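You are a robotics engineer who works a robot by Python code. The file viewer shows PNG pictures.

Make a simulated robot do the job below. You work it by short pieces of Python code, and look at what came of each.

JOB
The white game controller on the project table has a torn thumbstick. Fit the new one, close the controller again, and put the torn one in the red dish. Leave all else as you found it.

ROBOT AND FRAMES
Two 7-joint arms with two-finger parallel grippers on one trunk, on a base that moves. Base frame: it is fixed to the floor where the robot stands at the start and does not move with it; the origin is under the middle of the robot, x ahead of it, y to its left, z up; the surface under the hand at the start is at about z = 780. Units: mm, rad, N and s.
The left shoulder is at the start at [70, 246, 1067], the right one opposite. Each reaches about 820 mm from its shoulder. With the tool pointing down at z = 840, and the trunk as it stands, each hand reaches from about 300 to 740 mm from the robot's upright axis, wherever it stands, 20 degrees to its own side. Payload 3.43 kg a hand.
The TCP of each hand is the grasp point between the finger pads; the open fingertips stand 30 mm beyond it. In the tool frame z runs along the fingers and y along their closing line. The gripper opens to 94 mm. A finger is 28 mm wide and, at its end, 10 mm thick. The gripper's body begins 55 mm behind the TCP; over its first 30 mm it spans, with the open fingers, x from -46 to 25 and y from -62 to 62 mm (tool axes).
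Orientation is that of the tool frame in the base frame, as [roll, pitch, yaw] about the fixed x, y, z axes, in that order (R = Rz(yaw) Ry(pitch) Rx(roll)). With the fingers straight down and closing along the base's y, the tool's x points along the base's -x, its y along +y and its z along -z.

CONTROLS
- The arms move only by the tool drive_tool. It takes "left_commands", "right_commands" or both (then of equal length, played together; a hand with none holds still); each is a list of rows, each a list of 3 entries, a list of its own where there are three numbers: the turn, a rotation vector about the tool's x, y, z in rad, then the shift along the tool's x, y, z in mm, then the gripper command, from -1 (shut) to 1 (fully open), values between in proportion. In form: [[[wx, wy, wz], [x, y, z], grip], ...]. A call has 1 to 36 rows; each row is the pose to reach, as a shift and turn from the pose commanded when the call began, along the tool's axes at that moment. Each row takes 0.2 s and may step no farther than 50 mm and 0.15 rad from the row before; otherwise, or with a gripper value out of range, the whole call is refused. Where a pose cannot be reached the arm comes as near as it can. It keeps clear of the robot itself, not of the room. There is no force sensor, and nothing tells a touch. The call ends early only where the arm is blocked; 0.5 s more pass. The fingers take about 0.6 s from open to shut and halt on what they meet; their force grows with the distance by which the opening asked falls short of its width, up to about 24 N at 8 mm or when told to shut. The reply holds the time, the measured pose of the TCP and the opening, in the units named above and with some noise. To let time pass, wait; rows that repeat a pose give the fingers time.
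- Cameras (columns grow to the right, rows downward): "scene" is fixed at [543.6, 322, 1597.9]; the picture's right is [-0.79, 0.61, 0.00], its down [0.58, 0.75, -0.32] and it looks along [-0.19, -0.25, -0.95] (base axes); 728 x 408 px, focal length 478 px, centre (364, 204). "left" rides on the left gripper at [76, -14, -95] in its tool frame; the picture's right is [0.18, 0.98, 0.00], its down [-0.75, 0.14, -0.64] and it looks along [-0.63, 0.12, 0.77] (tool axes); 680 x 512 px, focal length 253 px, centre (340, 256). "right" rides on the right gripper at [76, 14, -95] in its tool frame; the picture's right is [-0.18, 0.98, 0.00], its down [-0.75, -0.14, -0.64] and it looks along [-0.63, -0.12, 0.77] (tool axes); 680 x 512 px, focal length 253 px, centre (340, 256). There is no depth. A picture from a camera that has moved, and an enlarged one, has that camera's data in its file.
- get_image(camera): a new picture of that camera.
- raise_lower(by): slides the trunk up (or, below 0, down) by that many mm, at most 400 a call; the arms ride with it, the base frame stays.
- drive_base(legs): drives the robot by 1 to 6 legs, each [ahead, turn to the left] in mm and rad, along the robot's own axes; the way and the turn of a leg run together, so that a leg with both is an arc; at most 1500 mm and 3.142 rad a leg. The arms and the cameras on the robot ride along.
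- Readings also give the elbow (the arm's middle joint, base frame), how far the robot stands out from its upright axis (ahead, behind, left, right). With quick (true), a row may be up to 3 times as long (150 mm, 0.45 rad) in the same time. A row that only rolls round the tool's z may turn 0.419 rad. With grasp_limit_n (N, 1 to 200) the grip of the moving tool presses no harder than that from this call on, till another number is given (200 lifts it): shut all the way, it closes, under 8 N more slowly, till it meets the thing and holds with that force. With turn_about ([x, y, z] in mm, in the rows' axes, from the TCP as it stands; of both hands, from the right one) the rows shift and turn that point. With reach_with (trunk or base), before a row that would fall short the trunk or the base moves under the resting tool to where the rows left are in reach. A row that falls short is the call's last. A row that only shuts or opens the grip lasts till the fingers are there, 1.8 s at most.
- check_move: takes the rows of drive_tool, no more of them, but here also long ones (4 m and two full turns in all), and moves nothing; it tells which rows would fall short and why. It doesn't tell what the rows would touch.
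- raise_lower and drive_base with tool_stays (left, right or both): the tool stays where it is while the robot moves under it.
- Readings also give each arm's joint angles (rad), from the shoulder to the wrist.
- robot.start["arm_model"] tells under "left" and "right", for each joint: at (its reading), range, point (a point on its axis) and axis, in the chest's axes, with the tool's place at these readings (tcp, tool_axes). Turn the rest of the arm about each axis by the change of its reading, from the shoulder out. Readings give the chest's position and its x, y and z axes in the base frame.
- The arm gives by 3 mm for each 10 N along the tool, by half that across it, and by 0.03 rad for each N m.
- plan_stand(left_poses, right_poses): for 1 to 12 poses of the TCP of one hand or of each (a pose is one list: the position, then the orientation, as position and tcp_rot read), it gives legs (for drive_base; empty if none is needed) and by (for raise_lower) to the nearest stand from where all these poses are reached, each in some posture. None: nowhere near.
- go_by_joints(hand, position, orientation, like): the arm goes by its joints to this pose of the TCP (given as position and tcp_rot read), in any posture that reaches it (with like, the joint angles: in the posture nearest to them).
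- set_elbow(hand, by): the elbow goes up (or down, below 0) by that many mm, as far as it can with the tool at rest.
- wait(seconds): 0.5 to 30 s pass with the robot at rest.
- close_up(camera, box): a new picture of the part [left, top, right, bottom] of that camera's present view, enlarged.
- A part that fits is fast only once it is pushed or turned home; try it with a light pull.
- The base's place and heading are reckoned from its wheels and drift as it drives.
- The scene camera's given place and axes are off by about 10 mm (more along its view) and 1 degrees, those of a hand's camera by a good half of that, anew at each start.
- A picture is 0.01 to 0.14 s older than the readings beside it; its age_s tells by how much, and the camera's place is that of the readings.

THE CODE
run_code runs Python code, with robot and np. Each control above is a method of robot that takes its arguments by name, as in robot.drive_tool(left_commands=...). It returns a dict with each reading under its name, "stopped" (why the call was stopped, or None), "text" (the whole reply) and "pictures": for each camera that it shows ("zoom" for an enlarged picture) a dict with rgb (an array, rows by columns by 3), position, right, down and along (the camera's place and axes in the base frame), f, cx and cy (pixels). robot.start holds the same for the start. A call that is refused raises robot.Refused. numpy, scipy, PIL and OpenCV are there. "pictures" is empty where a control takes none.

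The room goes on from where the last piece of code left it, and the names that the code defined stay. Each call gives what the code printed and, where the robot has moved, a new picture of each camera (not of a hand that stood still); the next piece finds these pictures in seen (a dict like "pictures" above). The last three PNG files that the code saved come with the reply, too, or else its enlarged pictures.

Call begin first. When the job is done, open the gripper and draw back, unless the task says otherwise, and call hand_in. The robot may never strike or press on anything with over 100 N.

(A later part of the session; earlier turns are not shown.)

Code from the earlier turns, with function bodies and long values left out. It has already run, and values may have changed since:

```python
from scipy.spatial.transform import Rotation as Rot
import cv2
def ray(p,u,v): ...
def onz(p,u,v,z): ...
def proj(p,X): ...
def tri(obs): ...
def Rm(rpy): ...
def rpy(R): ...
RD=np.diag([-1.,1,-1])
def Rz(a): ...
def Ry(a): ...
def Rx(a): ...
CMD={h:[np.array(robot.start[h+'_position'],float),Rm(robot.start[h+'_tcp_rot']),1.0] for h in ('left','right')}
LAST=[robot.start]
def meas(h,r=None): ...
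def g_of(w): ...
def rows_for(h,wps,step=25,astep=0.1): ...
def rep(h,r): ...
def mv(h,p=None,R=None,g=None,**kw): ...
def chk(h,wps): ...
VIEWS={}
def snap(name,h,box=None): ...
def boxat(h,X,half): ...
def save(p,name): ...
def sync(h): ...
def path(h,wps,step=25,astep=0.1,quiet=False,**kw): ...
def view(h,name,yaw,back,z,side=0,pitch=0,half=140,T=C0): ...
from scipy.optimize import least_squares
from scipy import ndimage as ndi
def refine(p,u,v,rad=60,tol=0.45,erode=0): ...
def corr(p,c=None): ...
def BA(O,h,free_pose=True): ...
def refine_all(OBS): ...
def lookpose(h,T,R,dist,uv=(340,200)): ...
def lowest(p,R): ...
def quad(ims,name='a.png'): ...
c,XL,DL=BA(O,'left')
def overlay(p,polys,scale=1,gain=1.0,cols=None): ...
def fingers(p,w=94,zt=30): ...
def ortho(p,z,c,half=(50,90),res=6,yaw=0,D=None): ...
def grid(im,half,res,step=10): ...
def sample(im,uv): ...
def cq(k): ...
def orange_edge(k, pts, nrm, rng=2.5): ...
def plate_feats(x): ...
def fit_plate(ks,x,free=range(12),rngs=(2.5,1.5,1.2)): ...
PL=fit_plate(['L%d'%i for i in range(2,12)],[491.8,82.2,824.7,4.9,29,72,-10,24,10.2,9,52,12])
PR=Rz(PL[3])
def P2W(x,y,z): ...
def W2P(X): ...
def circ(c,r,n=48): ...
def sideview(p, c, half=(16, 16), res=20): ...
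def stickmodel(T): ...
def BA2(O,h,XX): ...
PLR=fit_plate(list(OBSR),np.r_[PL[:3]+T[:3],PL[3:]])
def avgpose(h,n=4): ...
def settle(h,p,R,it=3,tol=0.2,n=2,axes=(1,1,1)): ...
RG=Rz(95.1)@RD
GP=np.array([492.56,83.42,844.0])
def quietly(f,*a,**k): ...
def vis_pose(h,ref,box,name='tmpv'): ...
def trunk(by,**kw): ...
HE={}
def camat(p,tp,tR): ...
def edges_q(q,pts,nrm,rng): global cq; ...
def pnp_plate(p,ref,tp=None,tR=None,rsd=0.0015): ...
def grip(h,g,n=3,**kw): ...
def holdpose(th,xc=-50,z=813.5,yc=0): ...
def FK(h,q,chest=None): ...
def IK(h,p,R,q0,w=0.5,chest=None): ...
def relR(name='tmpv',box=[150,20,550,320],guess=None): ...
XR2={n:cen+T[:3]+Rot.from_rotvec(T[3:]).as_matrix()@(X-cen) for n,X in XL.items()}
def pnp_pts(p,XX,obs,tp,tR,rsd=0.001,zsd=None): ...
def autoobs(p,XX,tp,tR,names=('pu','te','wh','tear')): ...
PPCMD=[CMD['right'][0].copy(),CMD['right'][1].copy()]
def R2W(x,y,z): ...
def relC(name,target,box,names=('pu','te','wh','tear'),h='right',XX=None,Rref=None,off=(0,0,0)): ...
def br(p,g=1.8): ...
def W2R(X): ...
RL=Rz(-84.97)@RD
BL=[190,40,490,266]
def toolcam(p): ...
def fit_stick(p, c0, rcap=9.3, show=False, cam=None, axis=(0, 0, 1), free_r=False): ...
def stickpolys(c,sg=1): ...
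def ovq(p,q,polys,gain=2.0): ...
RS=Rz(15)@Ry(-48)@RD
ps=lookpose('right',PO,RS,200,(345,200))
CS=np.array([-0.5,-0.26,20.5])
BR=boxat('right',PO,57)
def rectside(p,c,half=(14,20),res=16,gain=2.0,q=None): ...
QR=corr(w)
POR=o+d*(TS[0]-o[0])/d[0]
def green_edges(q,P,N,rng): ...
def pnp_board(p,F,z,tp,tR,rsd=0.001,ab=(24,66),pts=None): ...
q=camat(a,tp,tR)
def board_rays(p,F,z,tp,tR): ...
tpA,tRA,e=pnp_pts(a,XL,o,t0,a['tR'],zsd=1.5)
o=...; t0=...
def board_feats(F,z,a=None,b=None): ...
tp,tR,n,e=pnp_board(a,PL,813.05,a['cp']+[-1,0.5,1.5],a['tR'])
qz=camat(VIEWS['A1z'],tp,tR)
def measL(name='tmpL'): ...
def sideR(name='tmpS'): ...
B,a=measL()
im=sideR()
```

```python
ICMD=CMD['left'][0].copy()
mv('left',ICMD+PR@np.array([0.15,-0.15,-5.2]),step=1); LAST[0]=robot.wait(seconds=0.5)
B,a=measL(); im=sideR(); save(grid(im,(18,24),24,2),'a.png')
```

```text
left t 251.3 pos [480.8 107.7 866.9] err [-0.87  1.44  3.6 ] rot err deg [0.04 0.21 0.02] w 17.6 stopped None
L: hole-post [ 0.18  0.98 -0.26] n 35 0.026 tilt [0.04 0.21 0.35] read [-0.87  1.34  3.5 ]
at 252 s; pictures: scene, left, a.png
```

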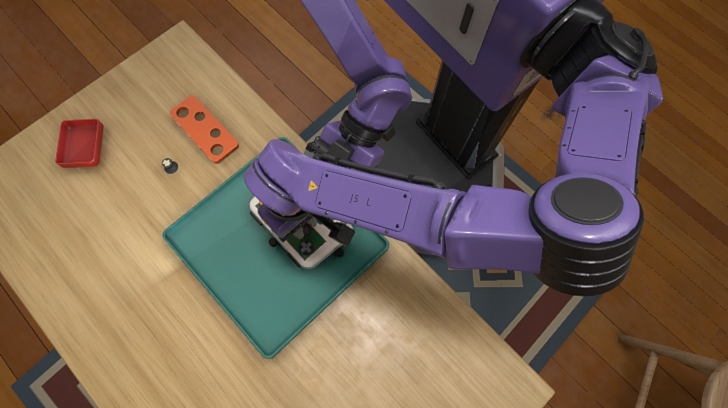

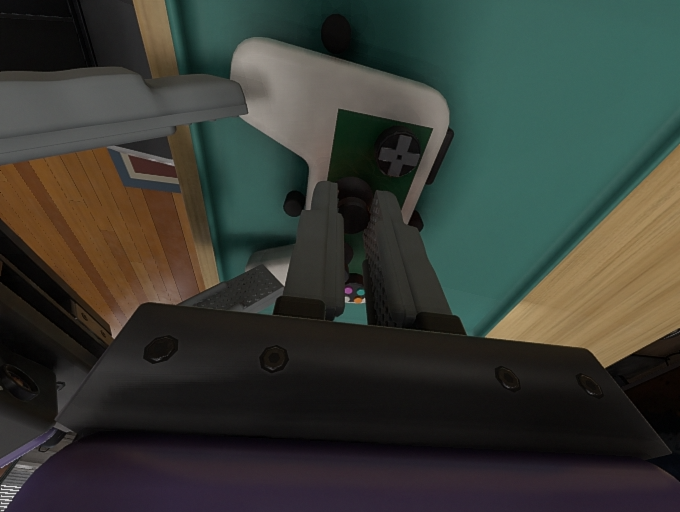

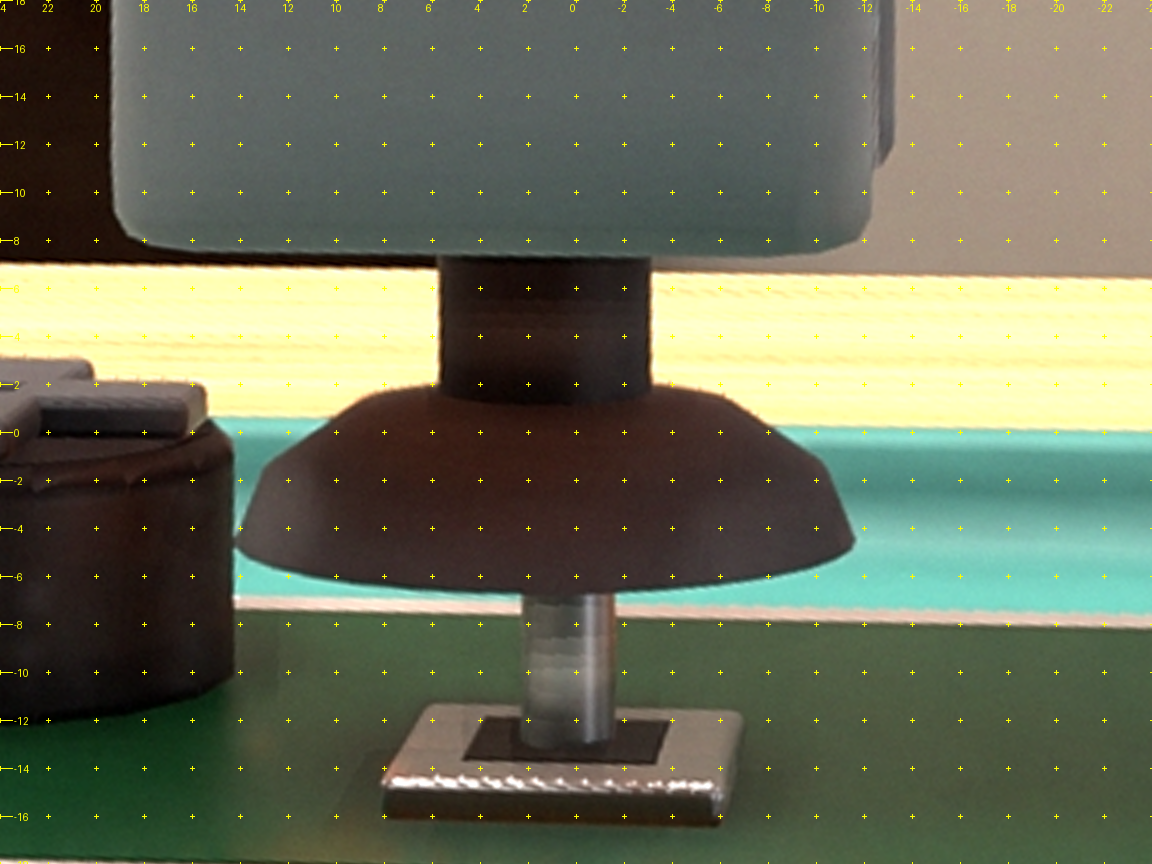

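```python
mv('left',CMD['left'][0]+PR@np.array([-0.25,-1.0,0]),step=0.5); LAST[0]=robot.wait(seconds=0.5)
B,a=measL(); im=sideR(); save(grid(im,(18,24),24,2),'a.png')
```

```text
left t 252.7 pos [479.9 106.4 863.8] err [-1.61  1.16  0.5 ] rot err deg [0.05 0.1  0.02] w 17.6 stopped None
L: hole-post [ 0.08  0.31 -1.67] n 35 0.025 tilt [0.05 0.1  0.34] read [-1.71  1.16  0.4 ]
at 253 s; pictures: scene, a.png
```

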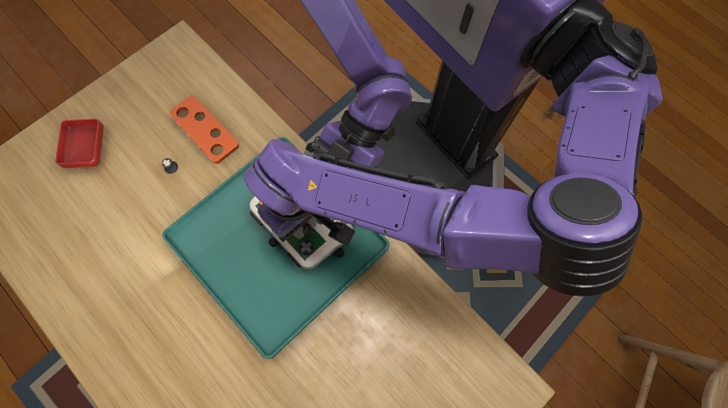

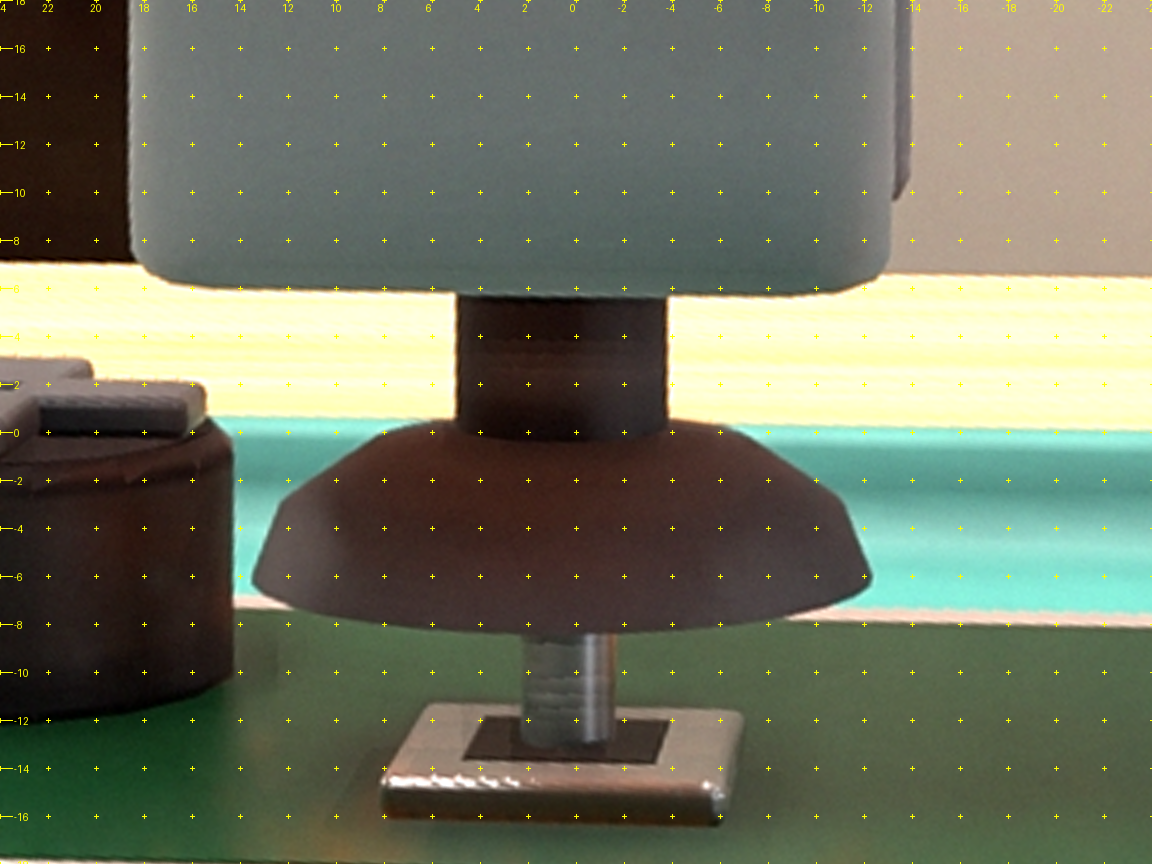

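```python
ICMD=CMD['left'][0].copy()+PR@np.array([0,-0.2,0]); ims=[]
for dz in(-4,-8,-11,-13):
    mv('left',ICMD+[0,0,dz],step=1,quiet=True); LAST[0]=robot.wait(seconds=0.5)
    print(dz,end=' '); B,a=measL(); ims.append(cv2.resize(grid(sideR(),(18,24),24,2),(680,510),interpolation=cv2.INTER_AREA))
quad(ims)
```

```text
-4 L: hole-post [ 0.07 -0.08 -3.24] n 34 0.024 tilt [ 0.07 -0.08  0.28] read [-1.23  1.75  3.9 ]
-8 L: hole-post [ 0.09 -0.22 -7.11] n 36 0.027 tilt [0.04 0.15 0.27] read [-1.73  0.65  4.3 ]
-11 L: hole-post [ 0.07 -0.21 -8.47] n 34 0.031 tilt [0.05 0.04 0.29] read [-0.73  1.15  4.2 ]
-13 L: hole-post [ 0.07 -0.27 -8.69] n 34 0.024 tilt [ 0.07 -0.14  0.36] read [-0.83  1.05  6.1 ]
at 259 s; pictures: scene, left, a.png
```

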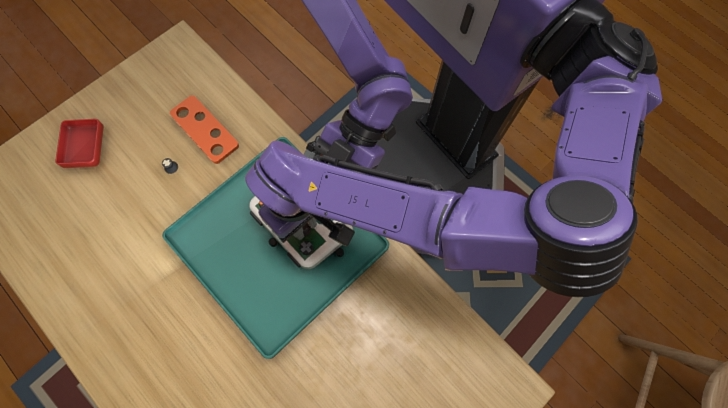

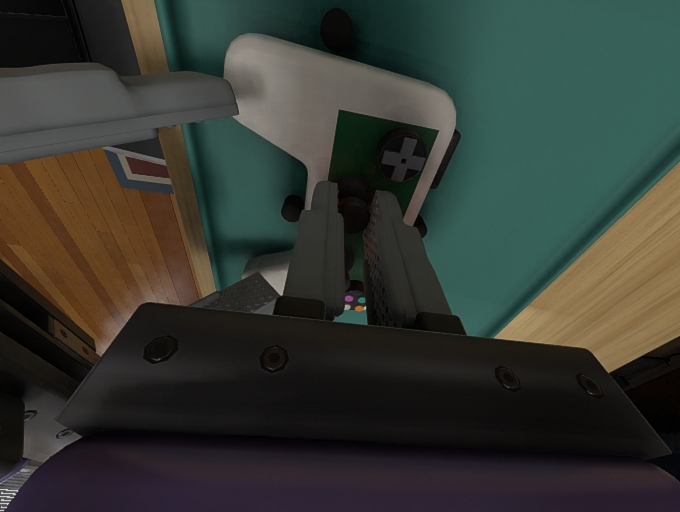

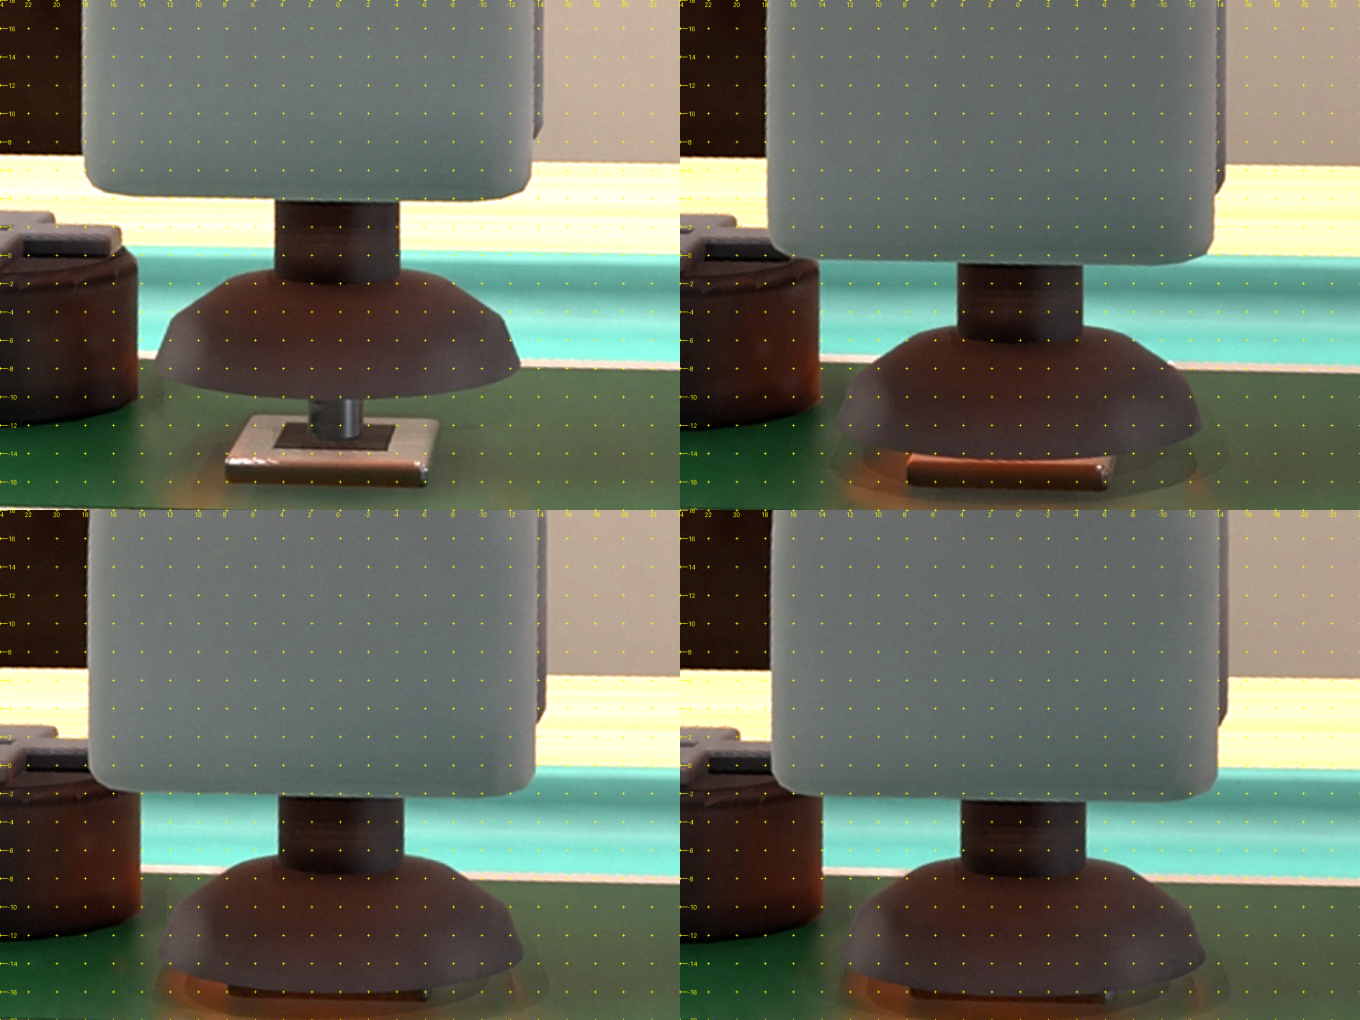

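```python
ims=[]
for dz in(-14.5,-7,-4.5,-7):
    mv('left',ICMD+[0,0,dz],step=1,quiet=True); LAST[0]=robot.wait(seconds=0.5)
    print(dz,end=' '); B,a=measL(); ims.append(cv2.resize(grid(sideR(),(18,24),24,2),(680,510),interpolation=cv2.INTER_AREA))
quad(ims)
```

```text
-14.5 L: hole-post [ 0.03 -0.33 -8.88] n 34 0.022 tilt [-0.04 -0.15  0.39] read [-0.93  1.05  7.4 ]
-7 L: hole-post [-0.   -0.31 -8.85] n 34 0.022 tilt [0.16 0.11 0.35] read [-1.23  0.75  0.  ]
-4.5 L: hole-post [ 0.07 -0.34 -9.05] n 34 0.022 tilt [0.15 0.16 0.51] read [-1.03  1.05 -0.1 ]
-7 L: hole-post [-0.   -0.3  -8.73] n 35 0.024 tilt [0.05 0.1  0.4 ] read [-0.53  0.95  0.8 ]
at 265 s; pictures: scene, a.png
```

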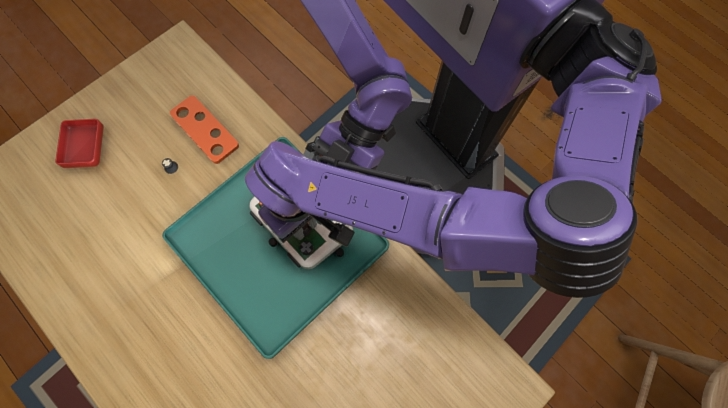

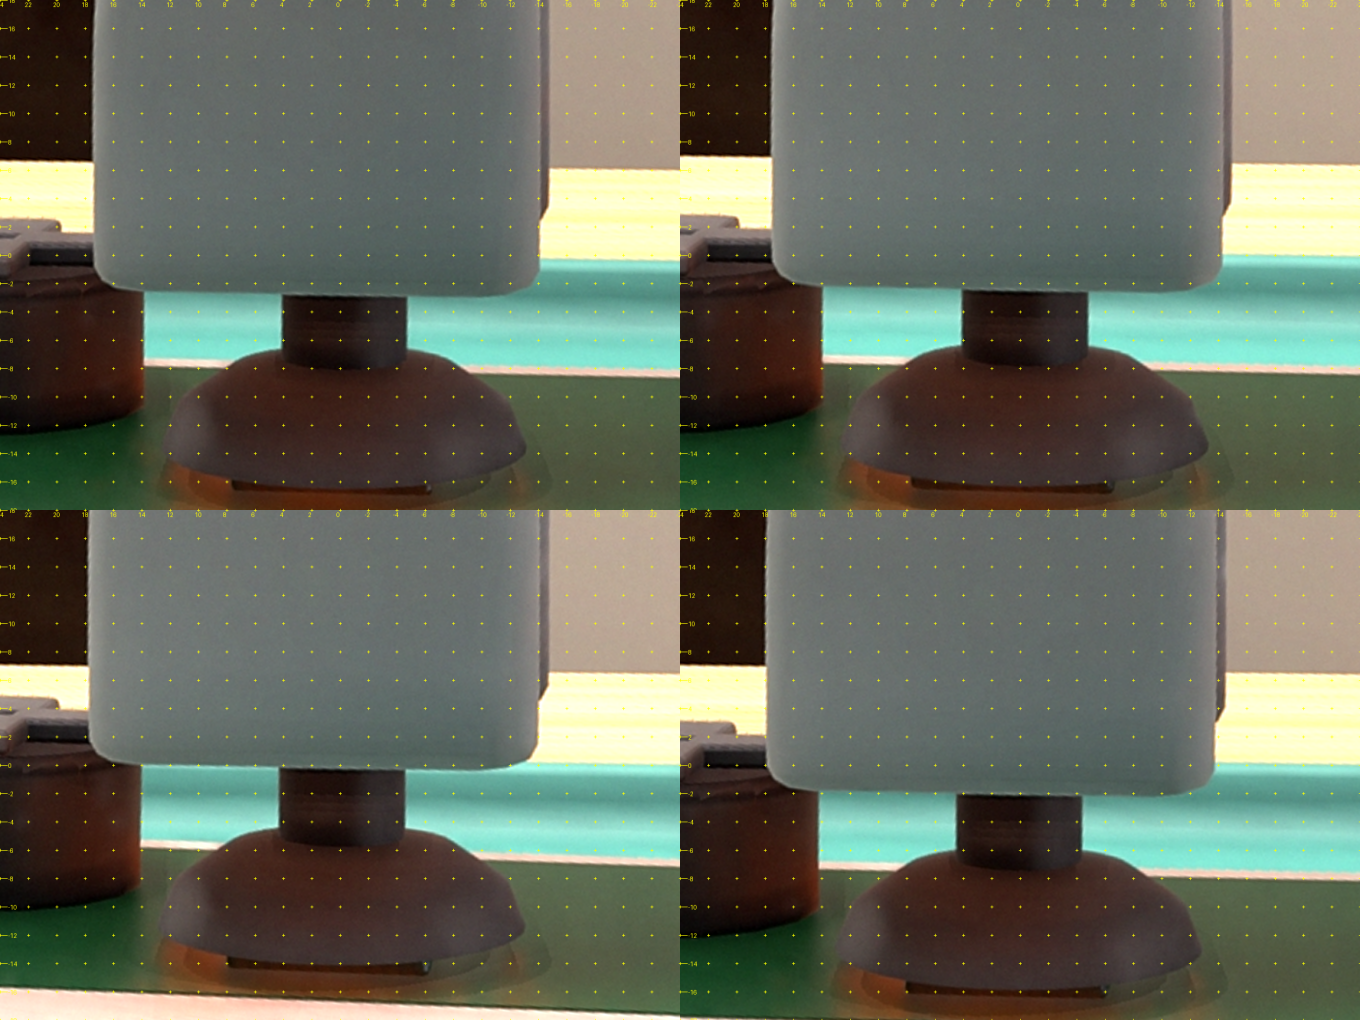

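```python
mv('left',ICMD+[0,0,-12],step=1,quiet=True); mv('left',ICMD+[0,0,-8],step=1,quiet=True)
grip('left',g_of(23),2); grip('left',g_of(36),2)
mv('left',ICMD+[0,0,25],step=6); LAST[0]=robot.wait(seconds=0.5)
w=snap('D1','right',boxat('right',P2W(-10,0,824),75))
q=corr(w)
# rectify on the vertical plane through both sticks
res=12;a=(np.arange(40*res)+.5)/res-20;b=(np.arange(100*res)+.5)/res-50
A,B=np.meshgrid(-a,-b,indexing='ij'); X=R2W(-10,0,824)+A[...,None]*np.array([0,0,1])+B[...,None]*(Rz(PLR[3])@[0,1,0])
uv=proj(q,X.reshape(-1,3)).reshape(*A.shape,2).astype(np.float32)-.5
save(grid(cv2.remap(br(w,2).astype(np.uint8),uv[...,0],uv[...,1],cv2.INTER_CUBIC),(20,50),res,2),'a.png')
```

```text
left t 267.7 pos [481.1 105.6 856.1] err [-0.43  0.55  0.8 ] rot err deg [ 0.05  0.1  -0.03] w 22.6 stopped None
left t 268.5 pos [481.1 105.7 856.1] err [-0.43  0.65  0.8 ] rot err deg [ 0.05  0.1  -0.03] w 35.5 stopped None
left t 270.2 pos [480.1 106.3 888.6] err [-1.43  1.25  0.3 ] rot err deg [ 0.06 -0.03 -0.03] w 35.5 stopped None
at 271 s; pictures: scene, left, a.png
```

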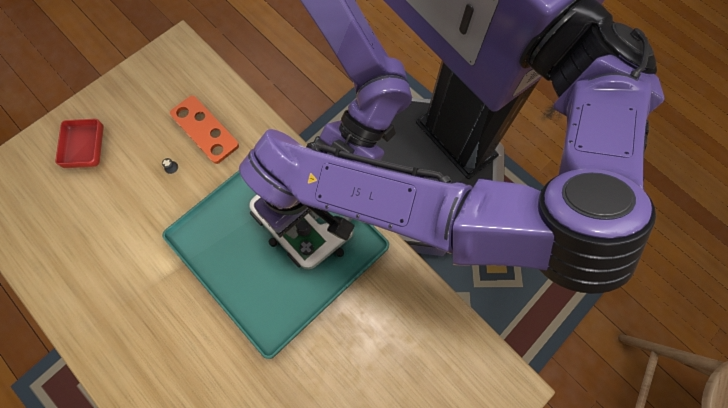

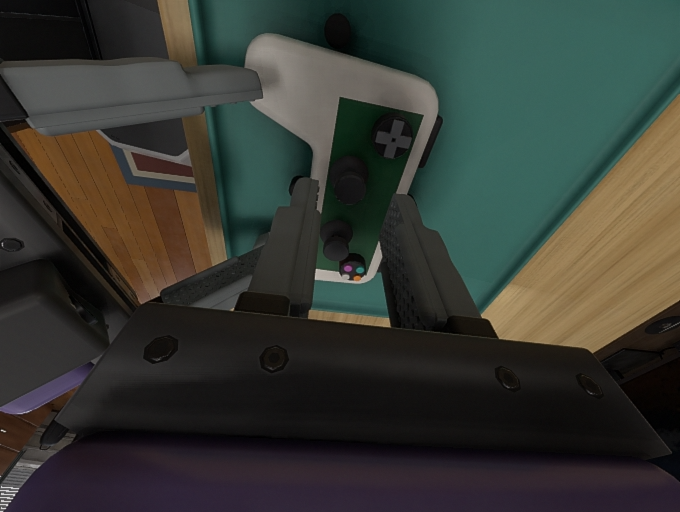

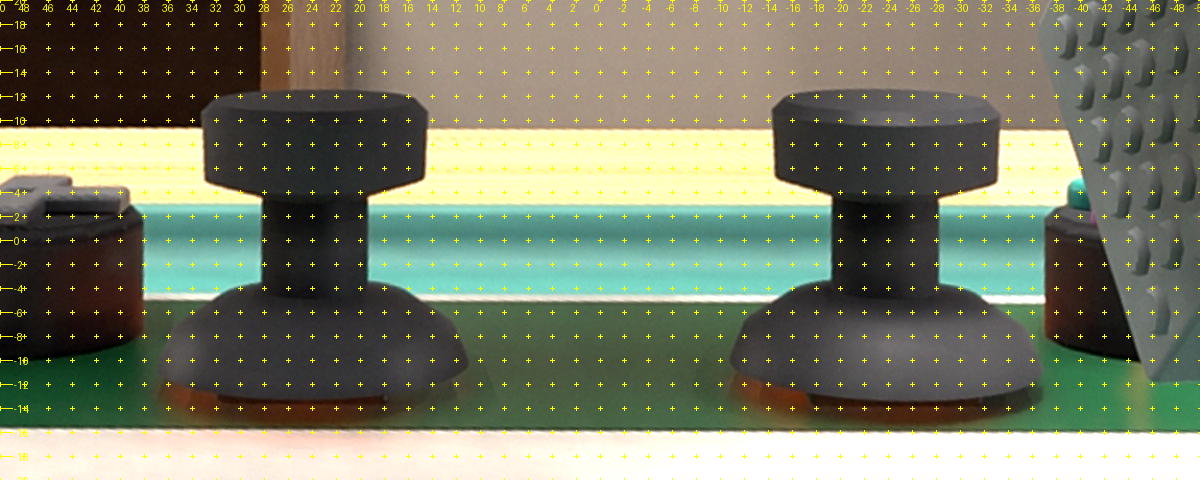

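```python
mv('left',[485,130,930],g=1.0); mv('left',[480,240,930])
back=[(ps+[0,0,15],RS,None),(ps+[0,-80,40],Rz(15)@Ry(-35)@RD,None),([470,-100,930],Rz(45)@Ry(-15)@RD,None),(PPCMD[0]+[0,0,90],PPCMD[1],g_of(76))]
chk('right',back)
path('right',back,astep=0.1)
RW=Rz(-85)@Ry(-42)@RD
pw=lookpose('left',P2W(0,50,828),RW,225,(345,215)); print(pw,lowest(pw,RW),pw+RW@HE['left'][0],W2P(pw+RW@[-46,0,-55]),W2P(pw+RW@[-14,0,30]))
chk('left',[(pw,RW,None)])
```

```text
left t 271.6 pos [481.8 131.5 931.8] err [-3.2  1.5  1.8] rot err deg [ 0.06 -0.03 -0.03] w 93.8 stopped None
left t 273.1 pos [477.4 242.6 931.5] err [-2.6  2.6  1.5] rot err deg [ 0.06 -0.03 -0.03] w 93.8 stopped None
every row is in reach
right t 278.2 pos [ 510.4 -174.5  901. ] err [ 0.4  0.5 -1.5] rot err deg [ 0.18 -0.01 -0.14] w 76.1 stopped None
[467.62 223.28 877.24] 845.5774747188431 [440.45 328.66 896.74] [-11.8  145.18 948.89] [-11.81 112.08 864.31]
every row is in reach
at 278 s; pictures: scene, right, left
```

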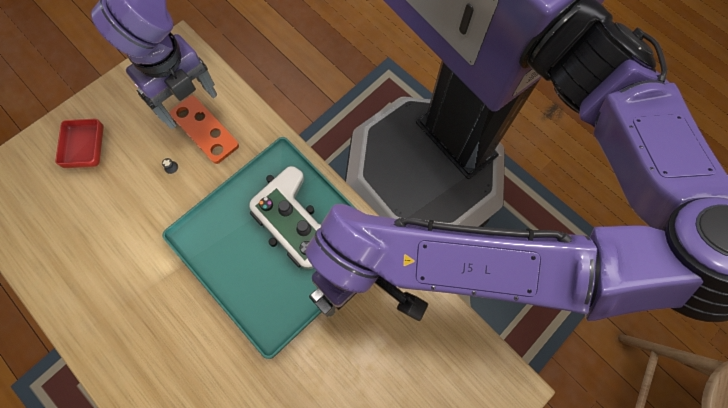

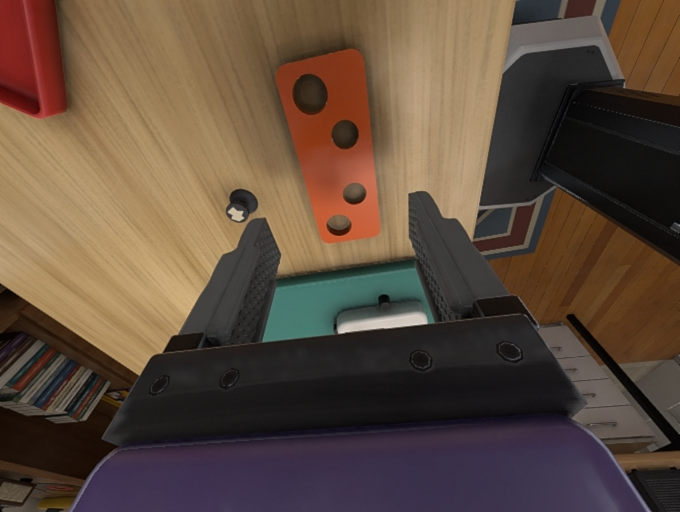

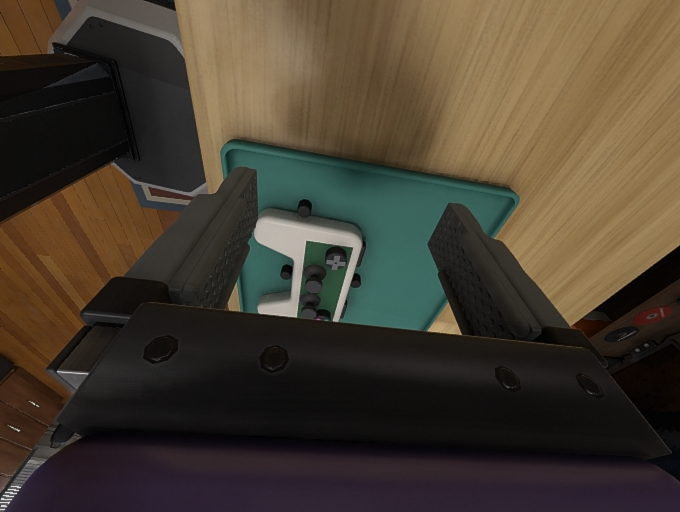

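```python
mv('left',pw+[0,0,-15],RW,astep=0.1)
mv('right',PPCMD[0]+[0,0,20],step=15)
d,dr,p=relR(guess=GP+[0,0,20])
mv('right',CMD['right'][0]-(d-[0,0,1.0]),Rz(-dr[2])@CMD['right'][1],step=4)
for i in range(3):
    d,dr,p=relR(guess=GP)
    e=d-[0,0,0.8]
    if np.abs(e).max()<0.7: break
    mv('right',CMD['right'][0]-e*0.8,quiet=True)
grip('right',g_of(63),1); grip('right',-1,4,grasp_limit_n=24)
mv('right',CMD['right'][0]+[0,0,15],step=4)
d,dr,p=relR('E0',guess=GP); save(p,'a.png')
```

```text
left t 280.3 pos [466.5 224.4 863. ] err [-1.12  1.12  0.76] rot err deg [0.1  0.16 0.15] w 93.8 stopped None
right t 282.3 pos [ 512.2 -176.   830.8] err [ 2.2 -1.  -1.7] rot err deg [ 0.07 -0.02 -0.14] w 76.1 stopped None
rel plate [ 1.09  0.57 18.55] [ 0.16 -0.03  0.02] 97 0.08 | cmd [  17.44 -258.42  -11.5 ] read [  19.74 -259.52  -13.1 ]
right t 284.3 pos [ 508.4 -175.4  813.5] err [-0.51  0.17 -1.45] rot err deg [ 0.07 -0.02 -0.11] w 76.1 stopped None
rel plate [-1.27  0.51  2.11] [ 0.24 -0.01  0.04] 97 0.09 | cmd [  16.35 -258.99  -29.05] read [  15.74 -258.82  -30.6 ]
rel plate [0.03 0.75 1.14] [ 0.21 -0.01  0.03] 94 0.06 | cmd [  17.36 -259.4   -30.1 ] read [  17.84 -259.02  -31.5 ]
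rel plate [-0.48 -0.05  1.1 ] [ 0.16 -0.02  0.01] 99 0.07 | cmd [  17.34 -260.    -30.37] read [  17.54 -259.12  -31.3 ]
right t 287.6 pos [ 510.3 -175.6  812.6] err [ 0.4   0.98 -1.03] rot err deg [ 0.07 -0.02 -0.11] w 63.0 stopped None
right t 288.8 pos [ 510.5 -175.5  812.4] err [ 0.6   1.08 -1.23] rot err deg [ 0.07 -0.02 -0.11] w 57.8 stopped None
right t 290.1 pos [ 509.9 -176.5  828.4] err [ 0.    0.08 -0.23] rot err deg [ 0.07 -0.02 -0.11] w 57.8 stopped None
rel plate [-0.26  0.11  0.76] [ 0.13 -0.02  0.01] 88 0.09 | cmd [  17.34 -260.    -15.37] read [  17.44 -259.82  -15.5 ]
at 291 s; pictures: scene, right, left, a.png
```

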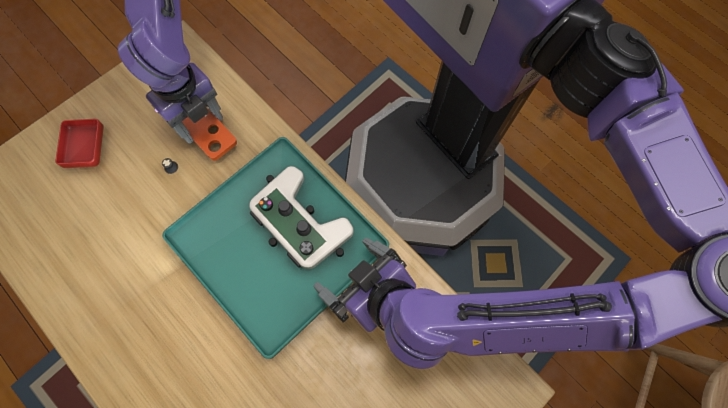

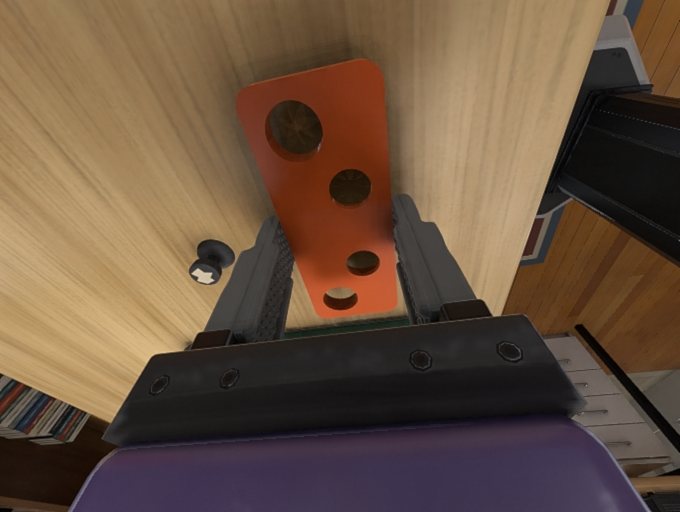

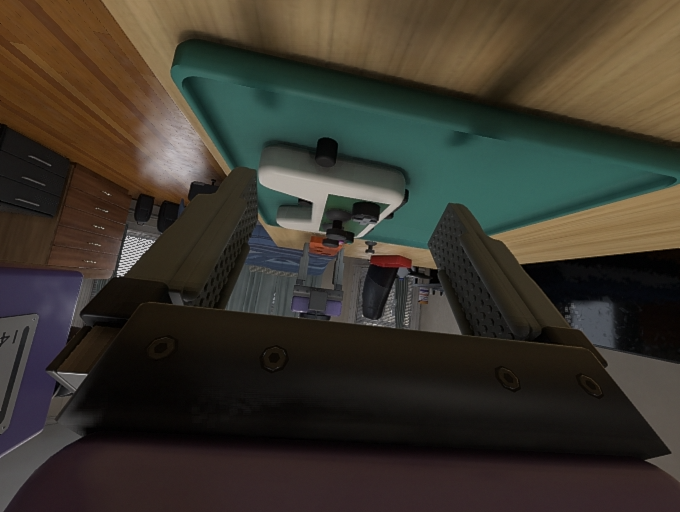

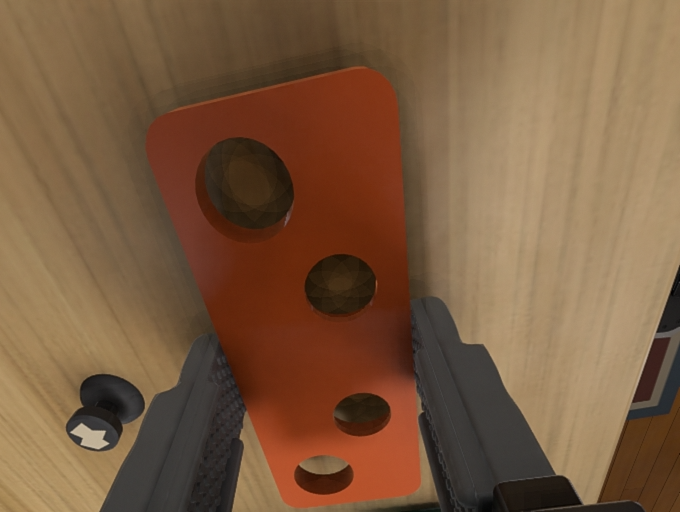

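```python
INH=d.copy(); INR=dr.copy()
mv('right',[510,-175,900],step=20)
mv('right',GP+Rz(5.1)@[70,0,50]); LAST[0]=robot.wait(seconds=0.5)
p=snap('E1','right',[300,50,600,276]); save(p,'a.png')
tp,tR,n,e=pnp_board(p,PLR,811.35,p['tp'],p['tR']); print('vis-cmd',tp-CMD['right'][0],'read-cmd',p['tp']-CMD['right'][0],np.degrees(Rot.from_matrix(tR@RG.T).as_rotvec()),np.degrees(Rot.from_matrix(p['tR']@RG.T).as_rotvec()),n,e)
```

```text
right t 291.9 pos [ 510.  -174.7  898.5] err [ 0.   0.3 -1.5] rot err deg [ 0.06  0.11 -0.11] w 57.8 stopped None
right t 294.7 pos [561.6  90.4 893.3] err [-0.68  0.76 -0.7 ] rot err deg [ 0.06  0.11 -0.11] w 57.8 stopped None
vis-cmd [-0.76  2.33 -1.27] read-cmd [-0.58  0.76 -0.6 ] [0.11 0.1  0.19] [ 0.11  0.1  -0.36] 42 0.0672027910419606
at 295 s; pictures: scene, right, a.png
```

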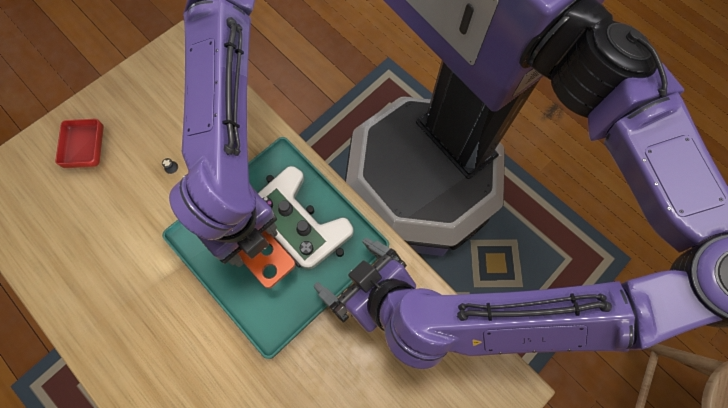

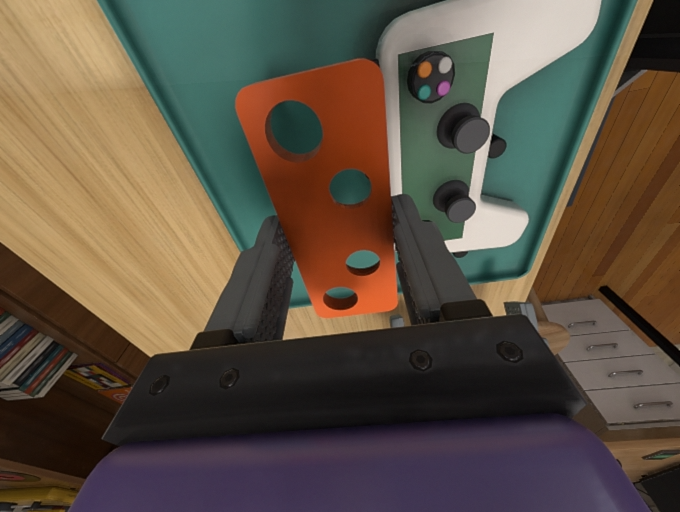

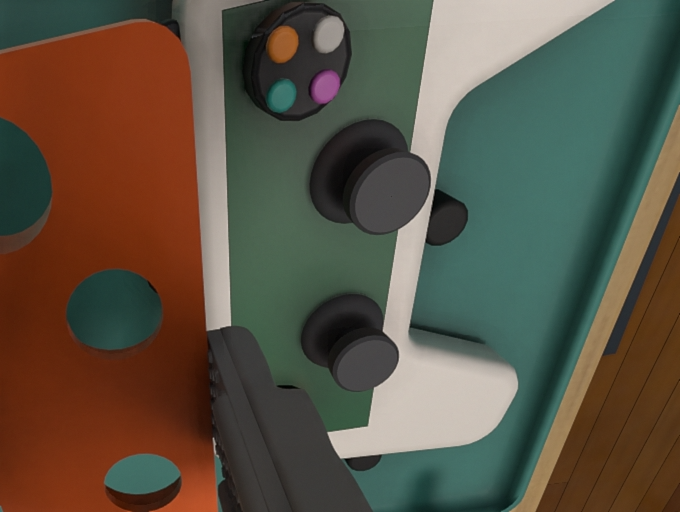

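```python
SEAT=GP+INH
RC=Rz(-0.18)@CMD['right'][1]
off=np.array([0.3,1.4,-1.0])
mv('right',SEAT-off+[0,0,50],RC); mv('right',SEAT-off+[0,0,29],step=5); LAST[0]=robot.wait(seconds=0.5)
BZ=[237,85,351,171]; BZ2=[293,160,407,286]
def hoverview(dz,name='tmpH',names=('pu','te')):
    p=snap(name,'right',BZ); Rg=Rz(0.55)@p['tR']; t0=SEAT+[0,0,dz]; q=camat(p,t0,Rg); o={}
    for n in names:
        u,v=proj(q,XR2[n]); a=refine(p,u,v,40,0.25); o[n]=np.array(a[:2]); print(n,(round(u),round(v)),o[n],a[2],end='; ')
    tp,tR,e=pnp_pts(p,XR2,o,np.r_[t0[:2],p['tp'][2]],Rg,zsd=0.3); print('\nrel seat',Rz(-5.1)@(tp-SEAT),round(e,2),'read',p['tp']-CMD['right'][0])
    return tp-SEAT,p,camat(p,tp,tR)
d,p,q=hoverview(29)
p2=snap('E3','right',[150,20,550,320]); w=snap('E4','left',boxat('left',P2W(0,50,828),65))
quad([ovq(p,q,[[XR2[n]] for n in('pu','te','wh')],2.2),br(p2,1.7),br(w,1.7),br(VIEWS['G7_30'],1.7)])
```

```text
right t 296.4 pos [492.   82.7 896.3] err [-0.    0.57  0.54] rot err deg [ 0.07 -0.02  0.07] w 57.8 stopped None
right t 297.7 pos [493.   82.2 874.7] err [ 1.    0.07 -0.06] rot err deg [ 0.07 -0.02  0.07] w 57.8 stopped None
pu (458, 252) [460.17 264.01] 3183; te (345, 275) [351.75 285.2 ] 2838; 
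rel seat [ 0.01 -1.12 30.04] 1.99 read [ 0.9  -0.03 -0.26]
at 298 s; pictures: scene, right, a.png
```

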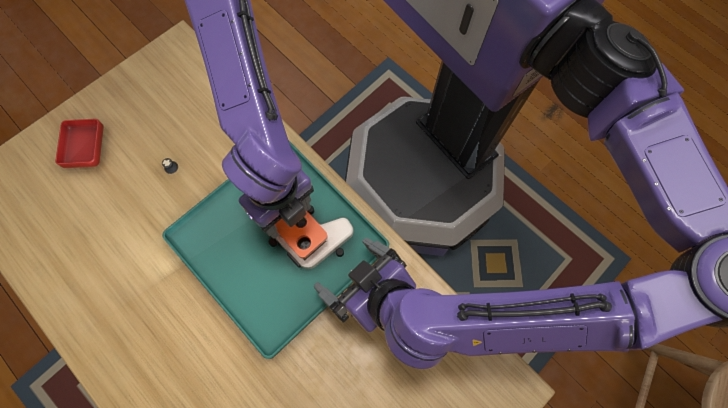

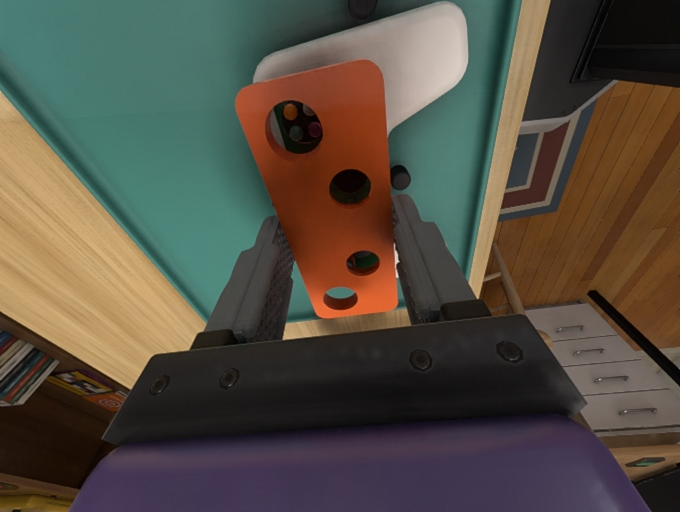

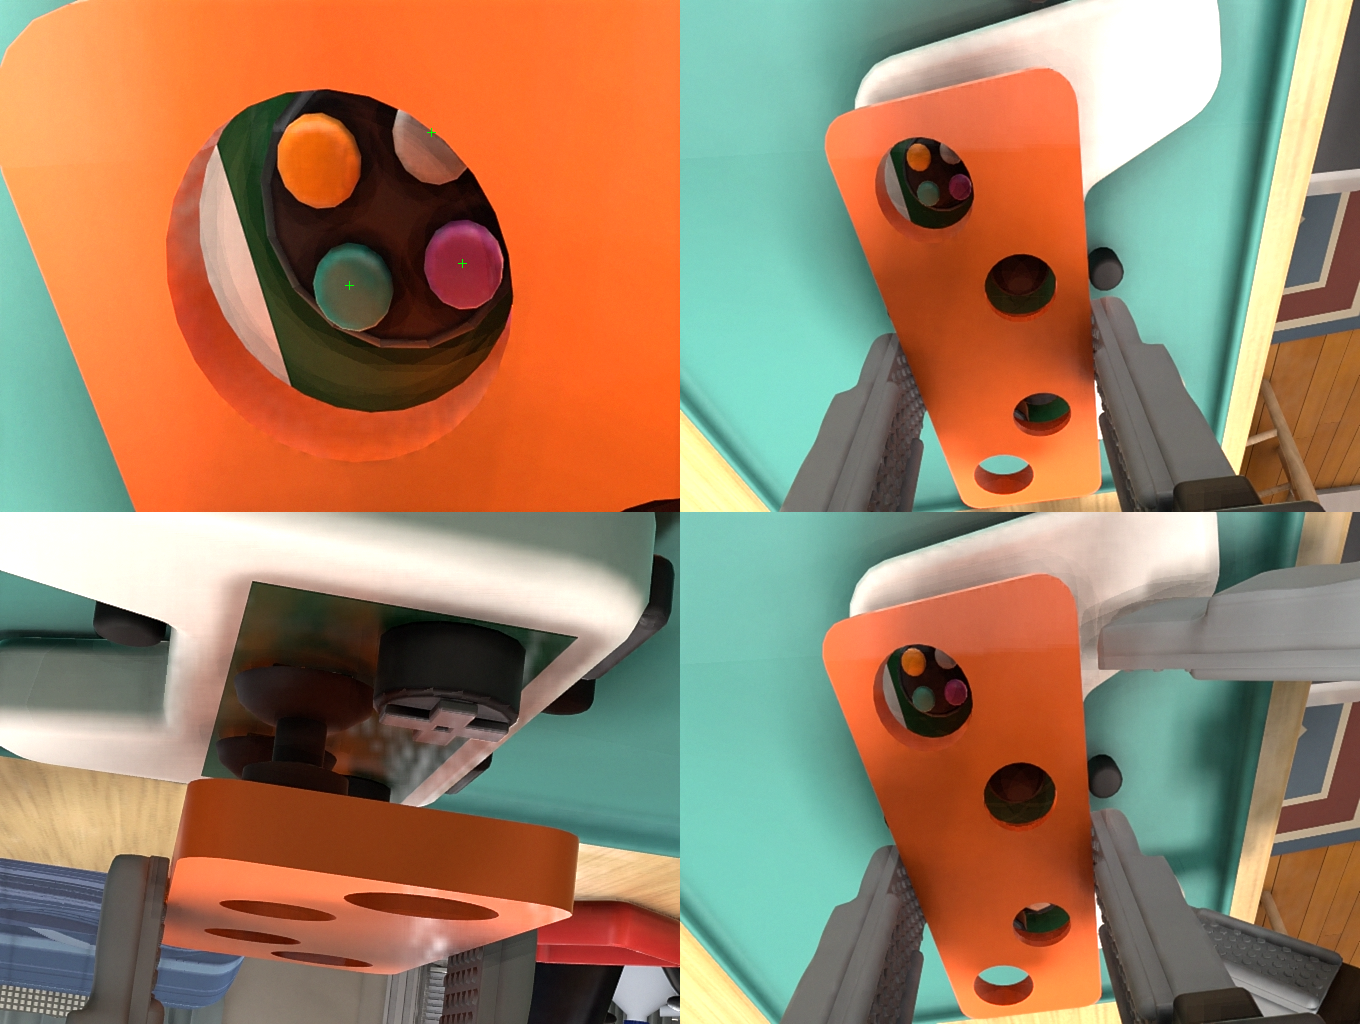

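```python
def blob(p,u,v,rad=52):
    g=cv2.GaussianBlur(p['rgb'].astype(np.float32),(0,0),0.8).max(2); th=np.linspace(0,2*np.pi,48,endpoint=False)
    for it in range(3):
        r=np.linspace(25,rad,55); pts=[]
        for t in th:
            val=ndi.map_coordinates(g,[v+r*np.sin(t)-.5,u+r*np.cos(t)-.5],order=1); dd=ndi.gaussian_filter1d(val,1.5,order=1); i=np.argmin(dd); pts.append([u+r[i]*np.cos(t),v+r[i]*np.sin(t)])
        pts=np.array(pts)
        s=least_squares(lambda x:np.hypot((pts[:,0]-x[0])/x[2],(pts[:,1]-x[1])/x[3]+x[4]*(pts[:,0]-x[0]))-1,[u,v,40,44,0],loss='cauchy',f_scale=0.02); u,v=s.x[:2]
    return np.array([u,v])
XR2['og']=XR2['te']+XR2['wh']-XR2['pu']
XB={n:X-[0,0,0.4] for n,X in XR2.items()}
def hoverview(dz,name='tmpH',names=('pu','te','og'),yawrel=0.1):
    p=snap(name,'right',BZ); Rg=Rot.from_rotvec(np.radians([0.12,0.0,yawrel])).as_matrix()@RG; t0=SEAT+[0,0,dz]; q=camat(p,t0,Rg); o={}
    for n in names:
        u,v=proj(q,XB[n]); o[n]=blob(p,u,v)
    tp,tR,e=pnp_pts(p,XB,o,np.r_[t0[:2],p['tp'][2]],Rg,zsd=0.3); print('rel seat',Rz(-5.1)@(tp-SEAT),round(e,2),'yaw',np.degrees(Rot.from_matrix(tR@RG.T).as_rotvec()[2]).round(2),'read',p['tp']-CMD['right'][0])
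    return tp-SEAT,p,camat(p,tp,tR)
def rrect(z,r=8,dx=0,dy=0):
    P=[]
    for cx,cy,a0 in((29-r,72-r,0),(-29+r,72-r,90),(-29+r,-72+r,180),(29-r,-72+r,270)):
        for a in np.radians(a0+np.linspace(0,90,8)): P.append(P2W(cx+r*np.cos(a)+dx,cy+r*np.sin(a)+dy,z))
    return np.array(P+[P[0]])
def leftcheck(dz,name='E5'):
    w=snap(name,'left',BLW); q=QL; q=dict(q); q['rgb']=w['rgb']
    return ovq(w,q,[rrect(813.4+dz),rrect(824.4+dz),circ(P2W(9,53,824.4+dz),12),circ(P2W(-10,24,824.4+dz),10.15),[P2W(x,y,813.05) for x,y in((-24,-66),(-24,66),(24.9,66),(24.9,-66))]],1.7)
BLW=boxat('left',P2W(0,50,828),65)
w=snap('E4','left',BLW)
tp,tR,e=pnp_pts(w,{'a':P2W(-24,66,813.05),'b':P2W(24.9,66,813.05),'c':P2W(-24,-66,813.05),'dp':XL['dp']},{'a':np.array([253,70]),'b':np.array([578,125.5]),'c':np.array([202,263.5]),'dp':np.array([444,216])},w['tp'],w['tR'],rsd=0.002)
print(tp-w['tp'],e); QL=camat(w,tp,tR)
d,p,q=hoverview(29)
mv('right',CMD['right'][0]-[d[0],d[1],d[2]-26.0],step=1); LAST[0]=robot.wait(seconds=0.5)
d,p,q=hoverview(26)
quad([ovq(p,q,[[XB[n]] for n in('pu','te','og')],2.2),leftcheck(d[2])])
```

```text
[-0.58 -1.42  0.11] 0.478376292851948
rel seat [ 0.21 -1.42 30.01] 1.4 yaw 0.01 read [ 0.9  -0.03 -0.26]
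right t 299.4 pos [491.4  82.5 870.7] err [-0.27 -1.03 -0.05] rot err deg [-0.06  0.1   0.07] w 57.8 stopped None
rel seat [-0.08 -0.28 25.46] 2.7 yaw -0.05 read [-0.07 -0.83 -0.45]
at 300 s; pictures: scene, right, a.png
```

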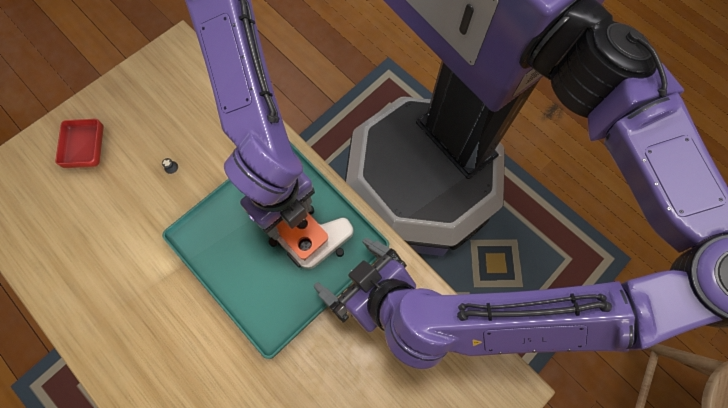

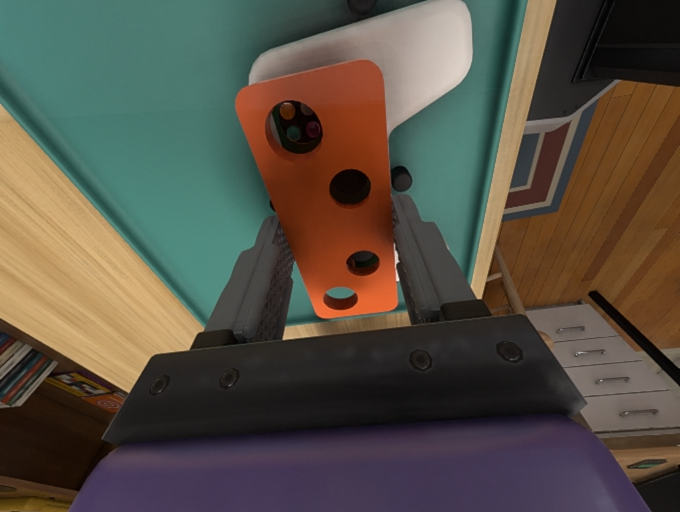

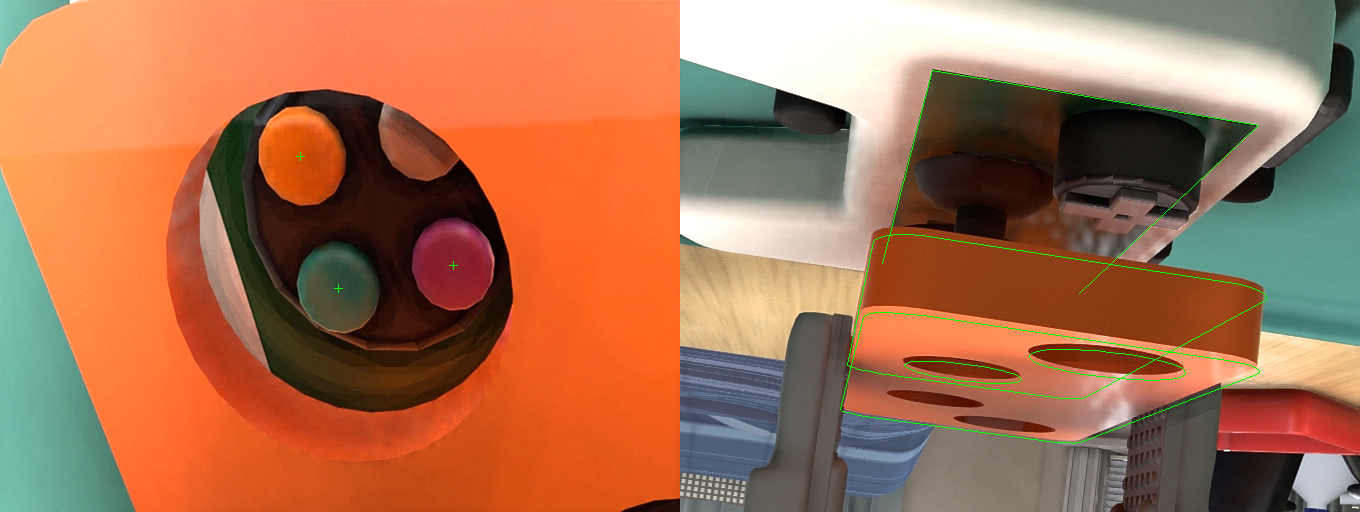

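```python
C1=CMD['right'][0]-[d[0],d[1],0]*np.array([1,1,0])*0.7
mv('right',C1+[0,0,-5],step=1); LAST[0]=robot.wait(seconds=0.5)
d,p,q=hoverview(21)
quad([ovq(p,q,[[XB[n]] for n in('pu','te','og')],2.2),leftcheck(d[2])])
```

```text
right t 301.2 pos [492.   84.7 865. ] err [ 0.29  0.98 -0.75] rot err deg [0.06 0.11 0.07] w 57.8 stopped None
rel seat [ 0.33  0.35 20.25] 1.07 yaw 0.0 read [ 0.19  1.08 -0.95]
at 302 s; pictures: scene, right, a.png
```

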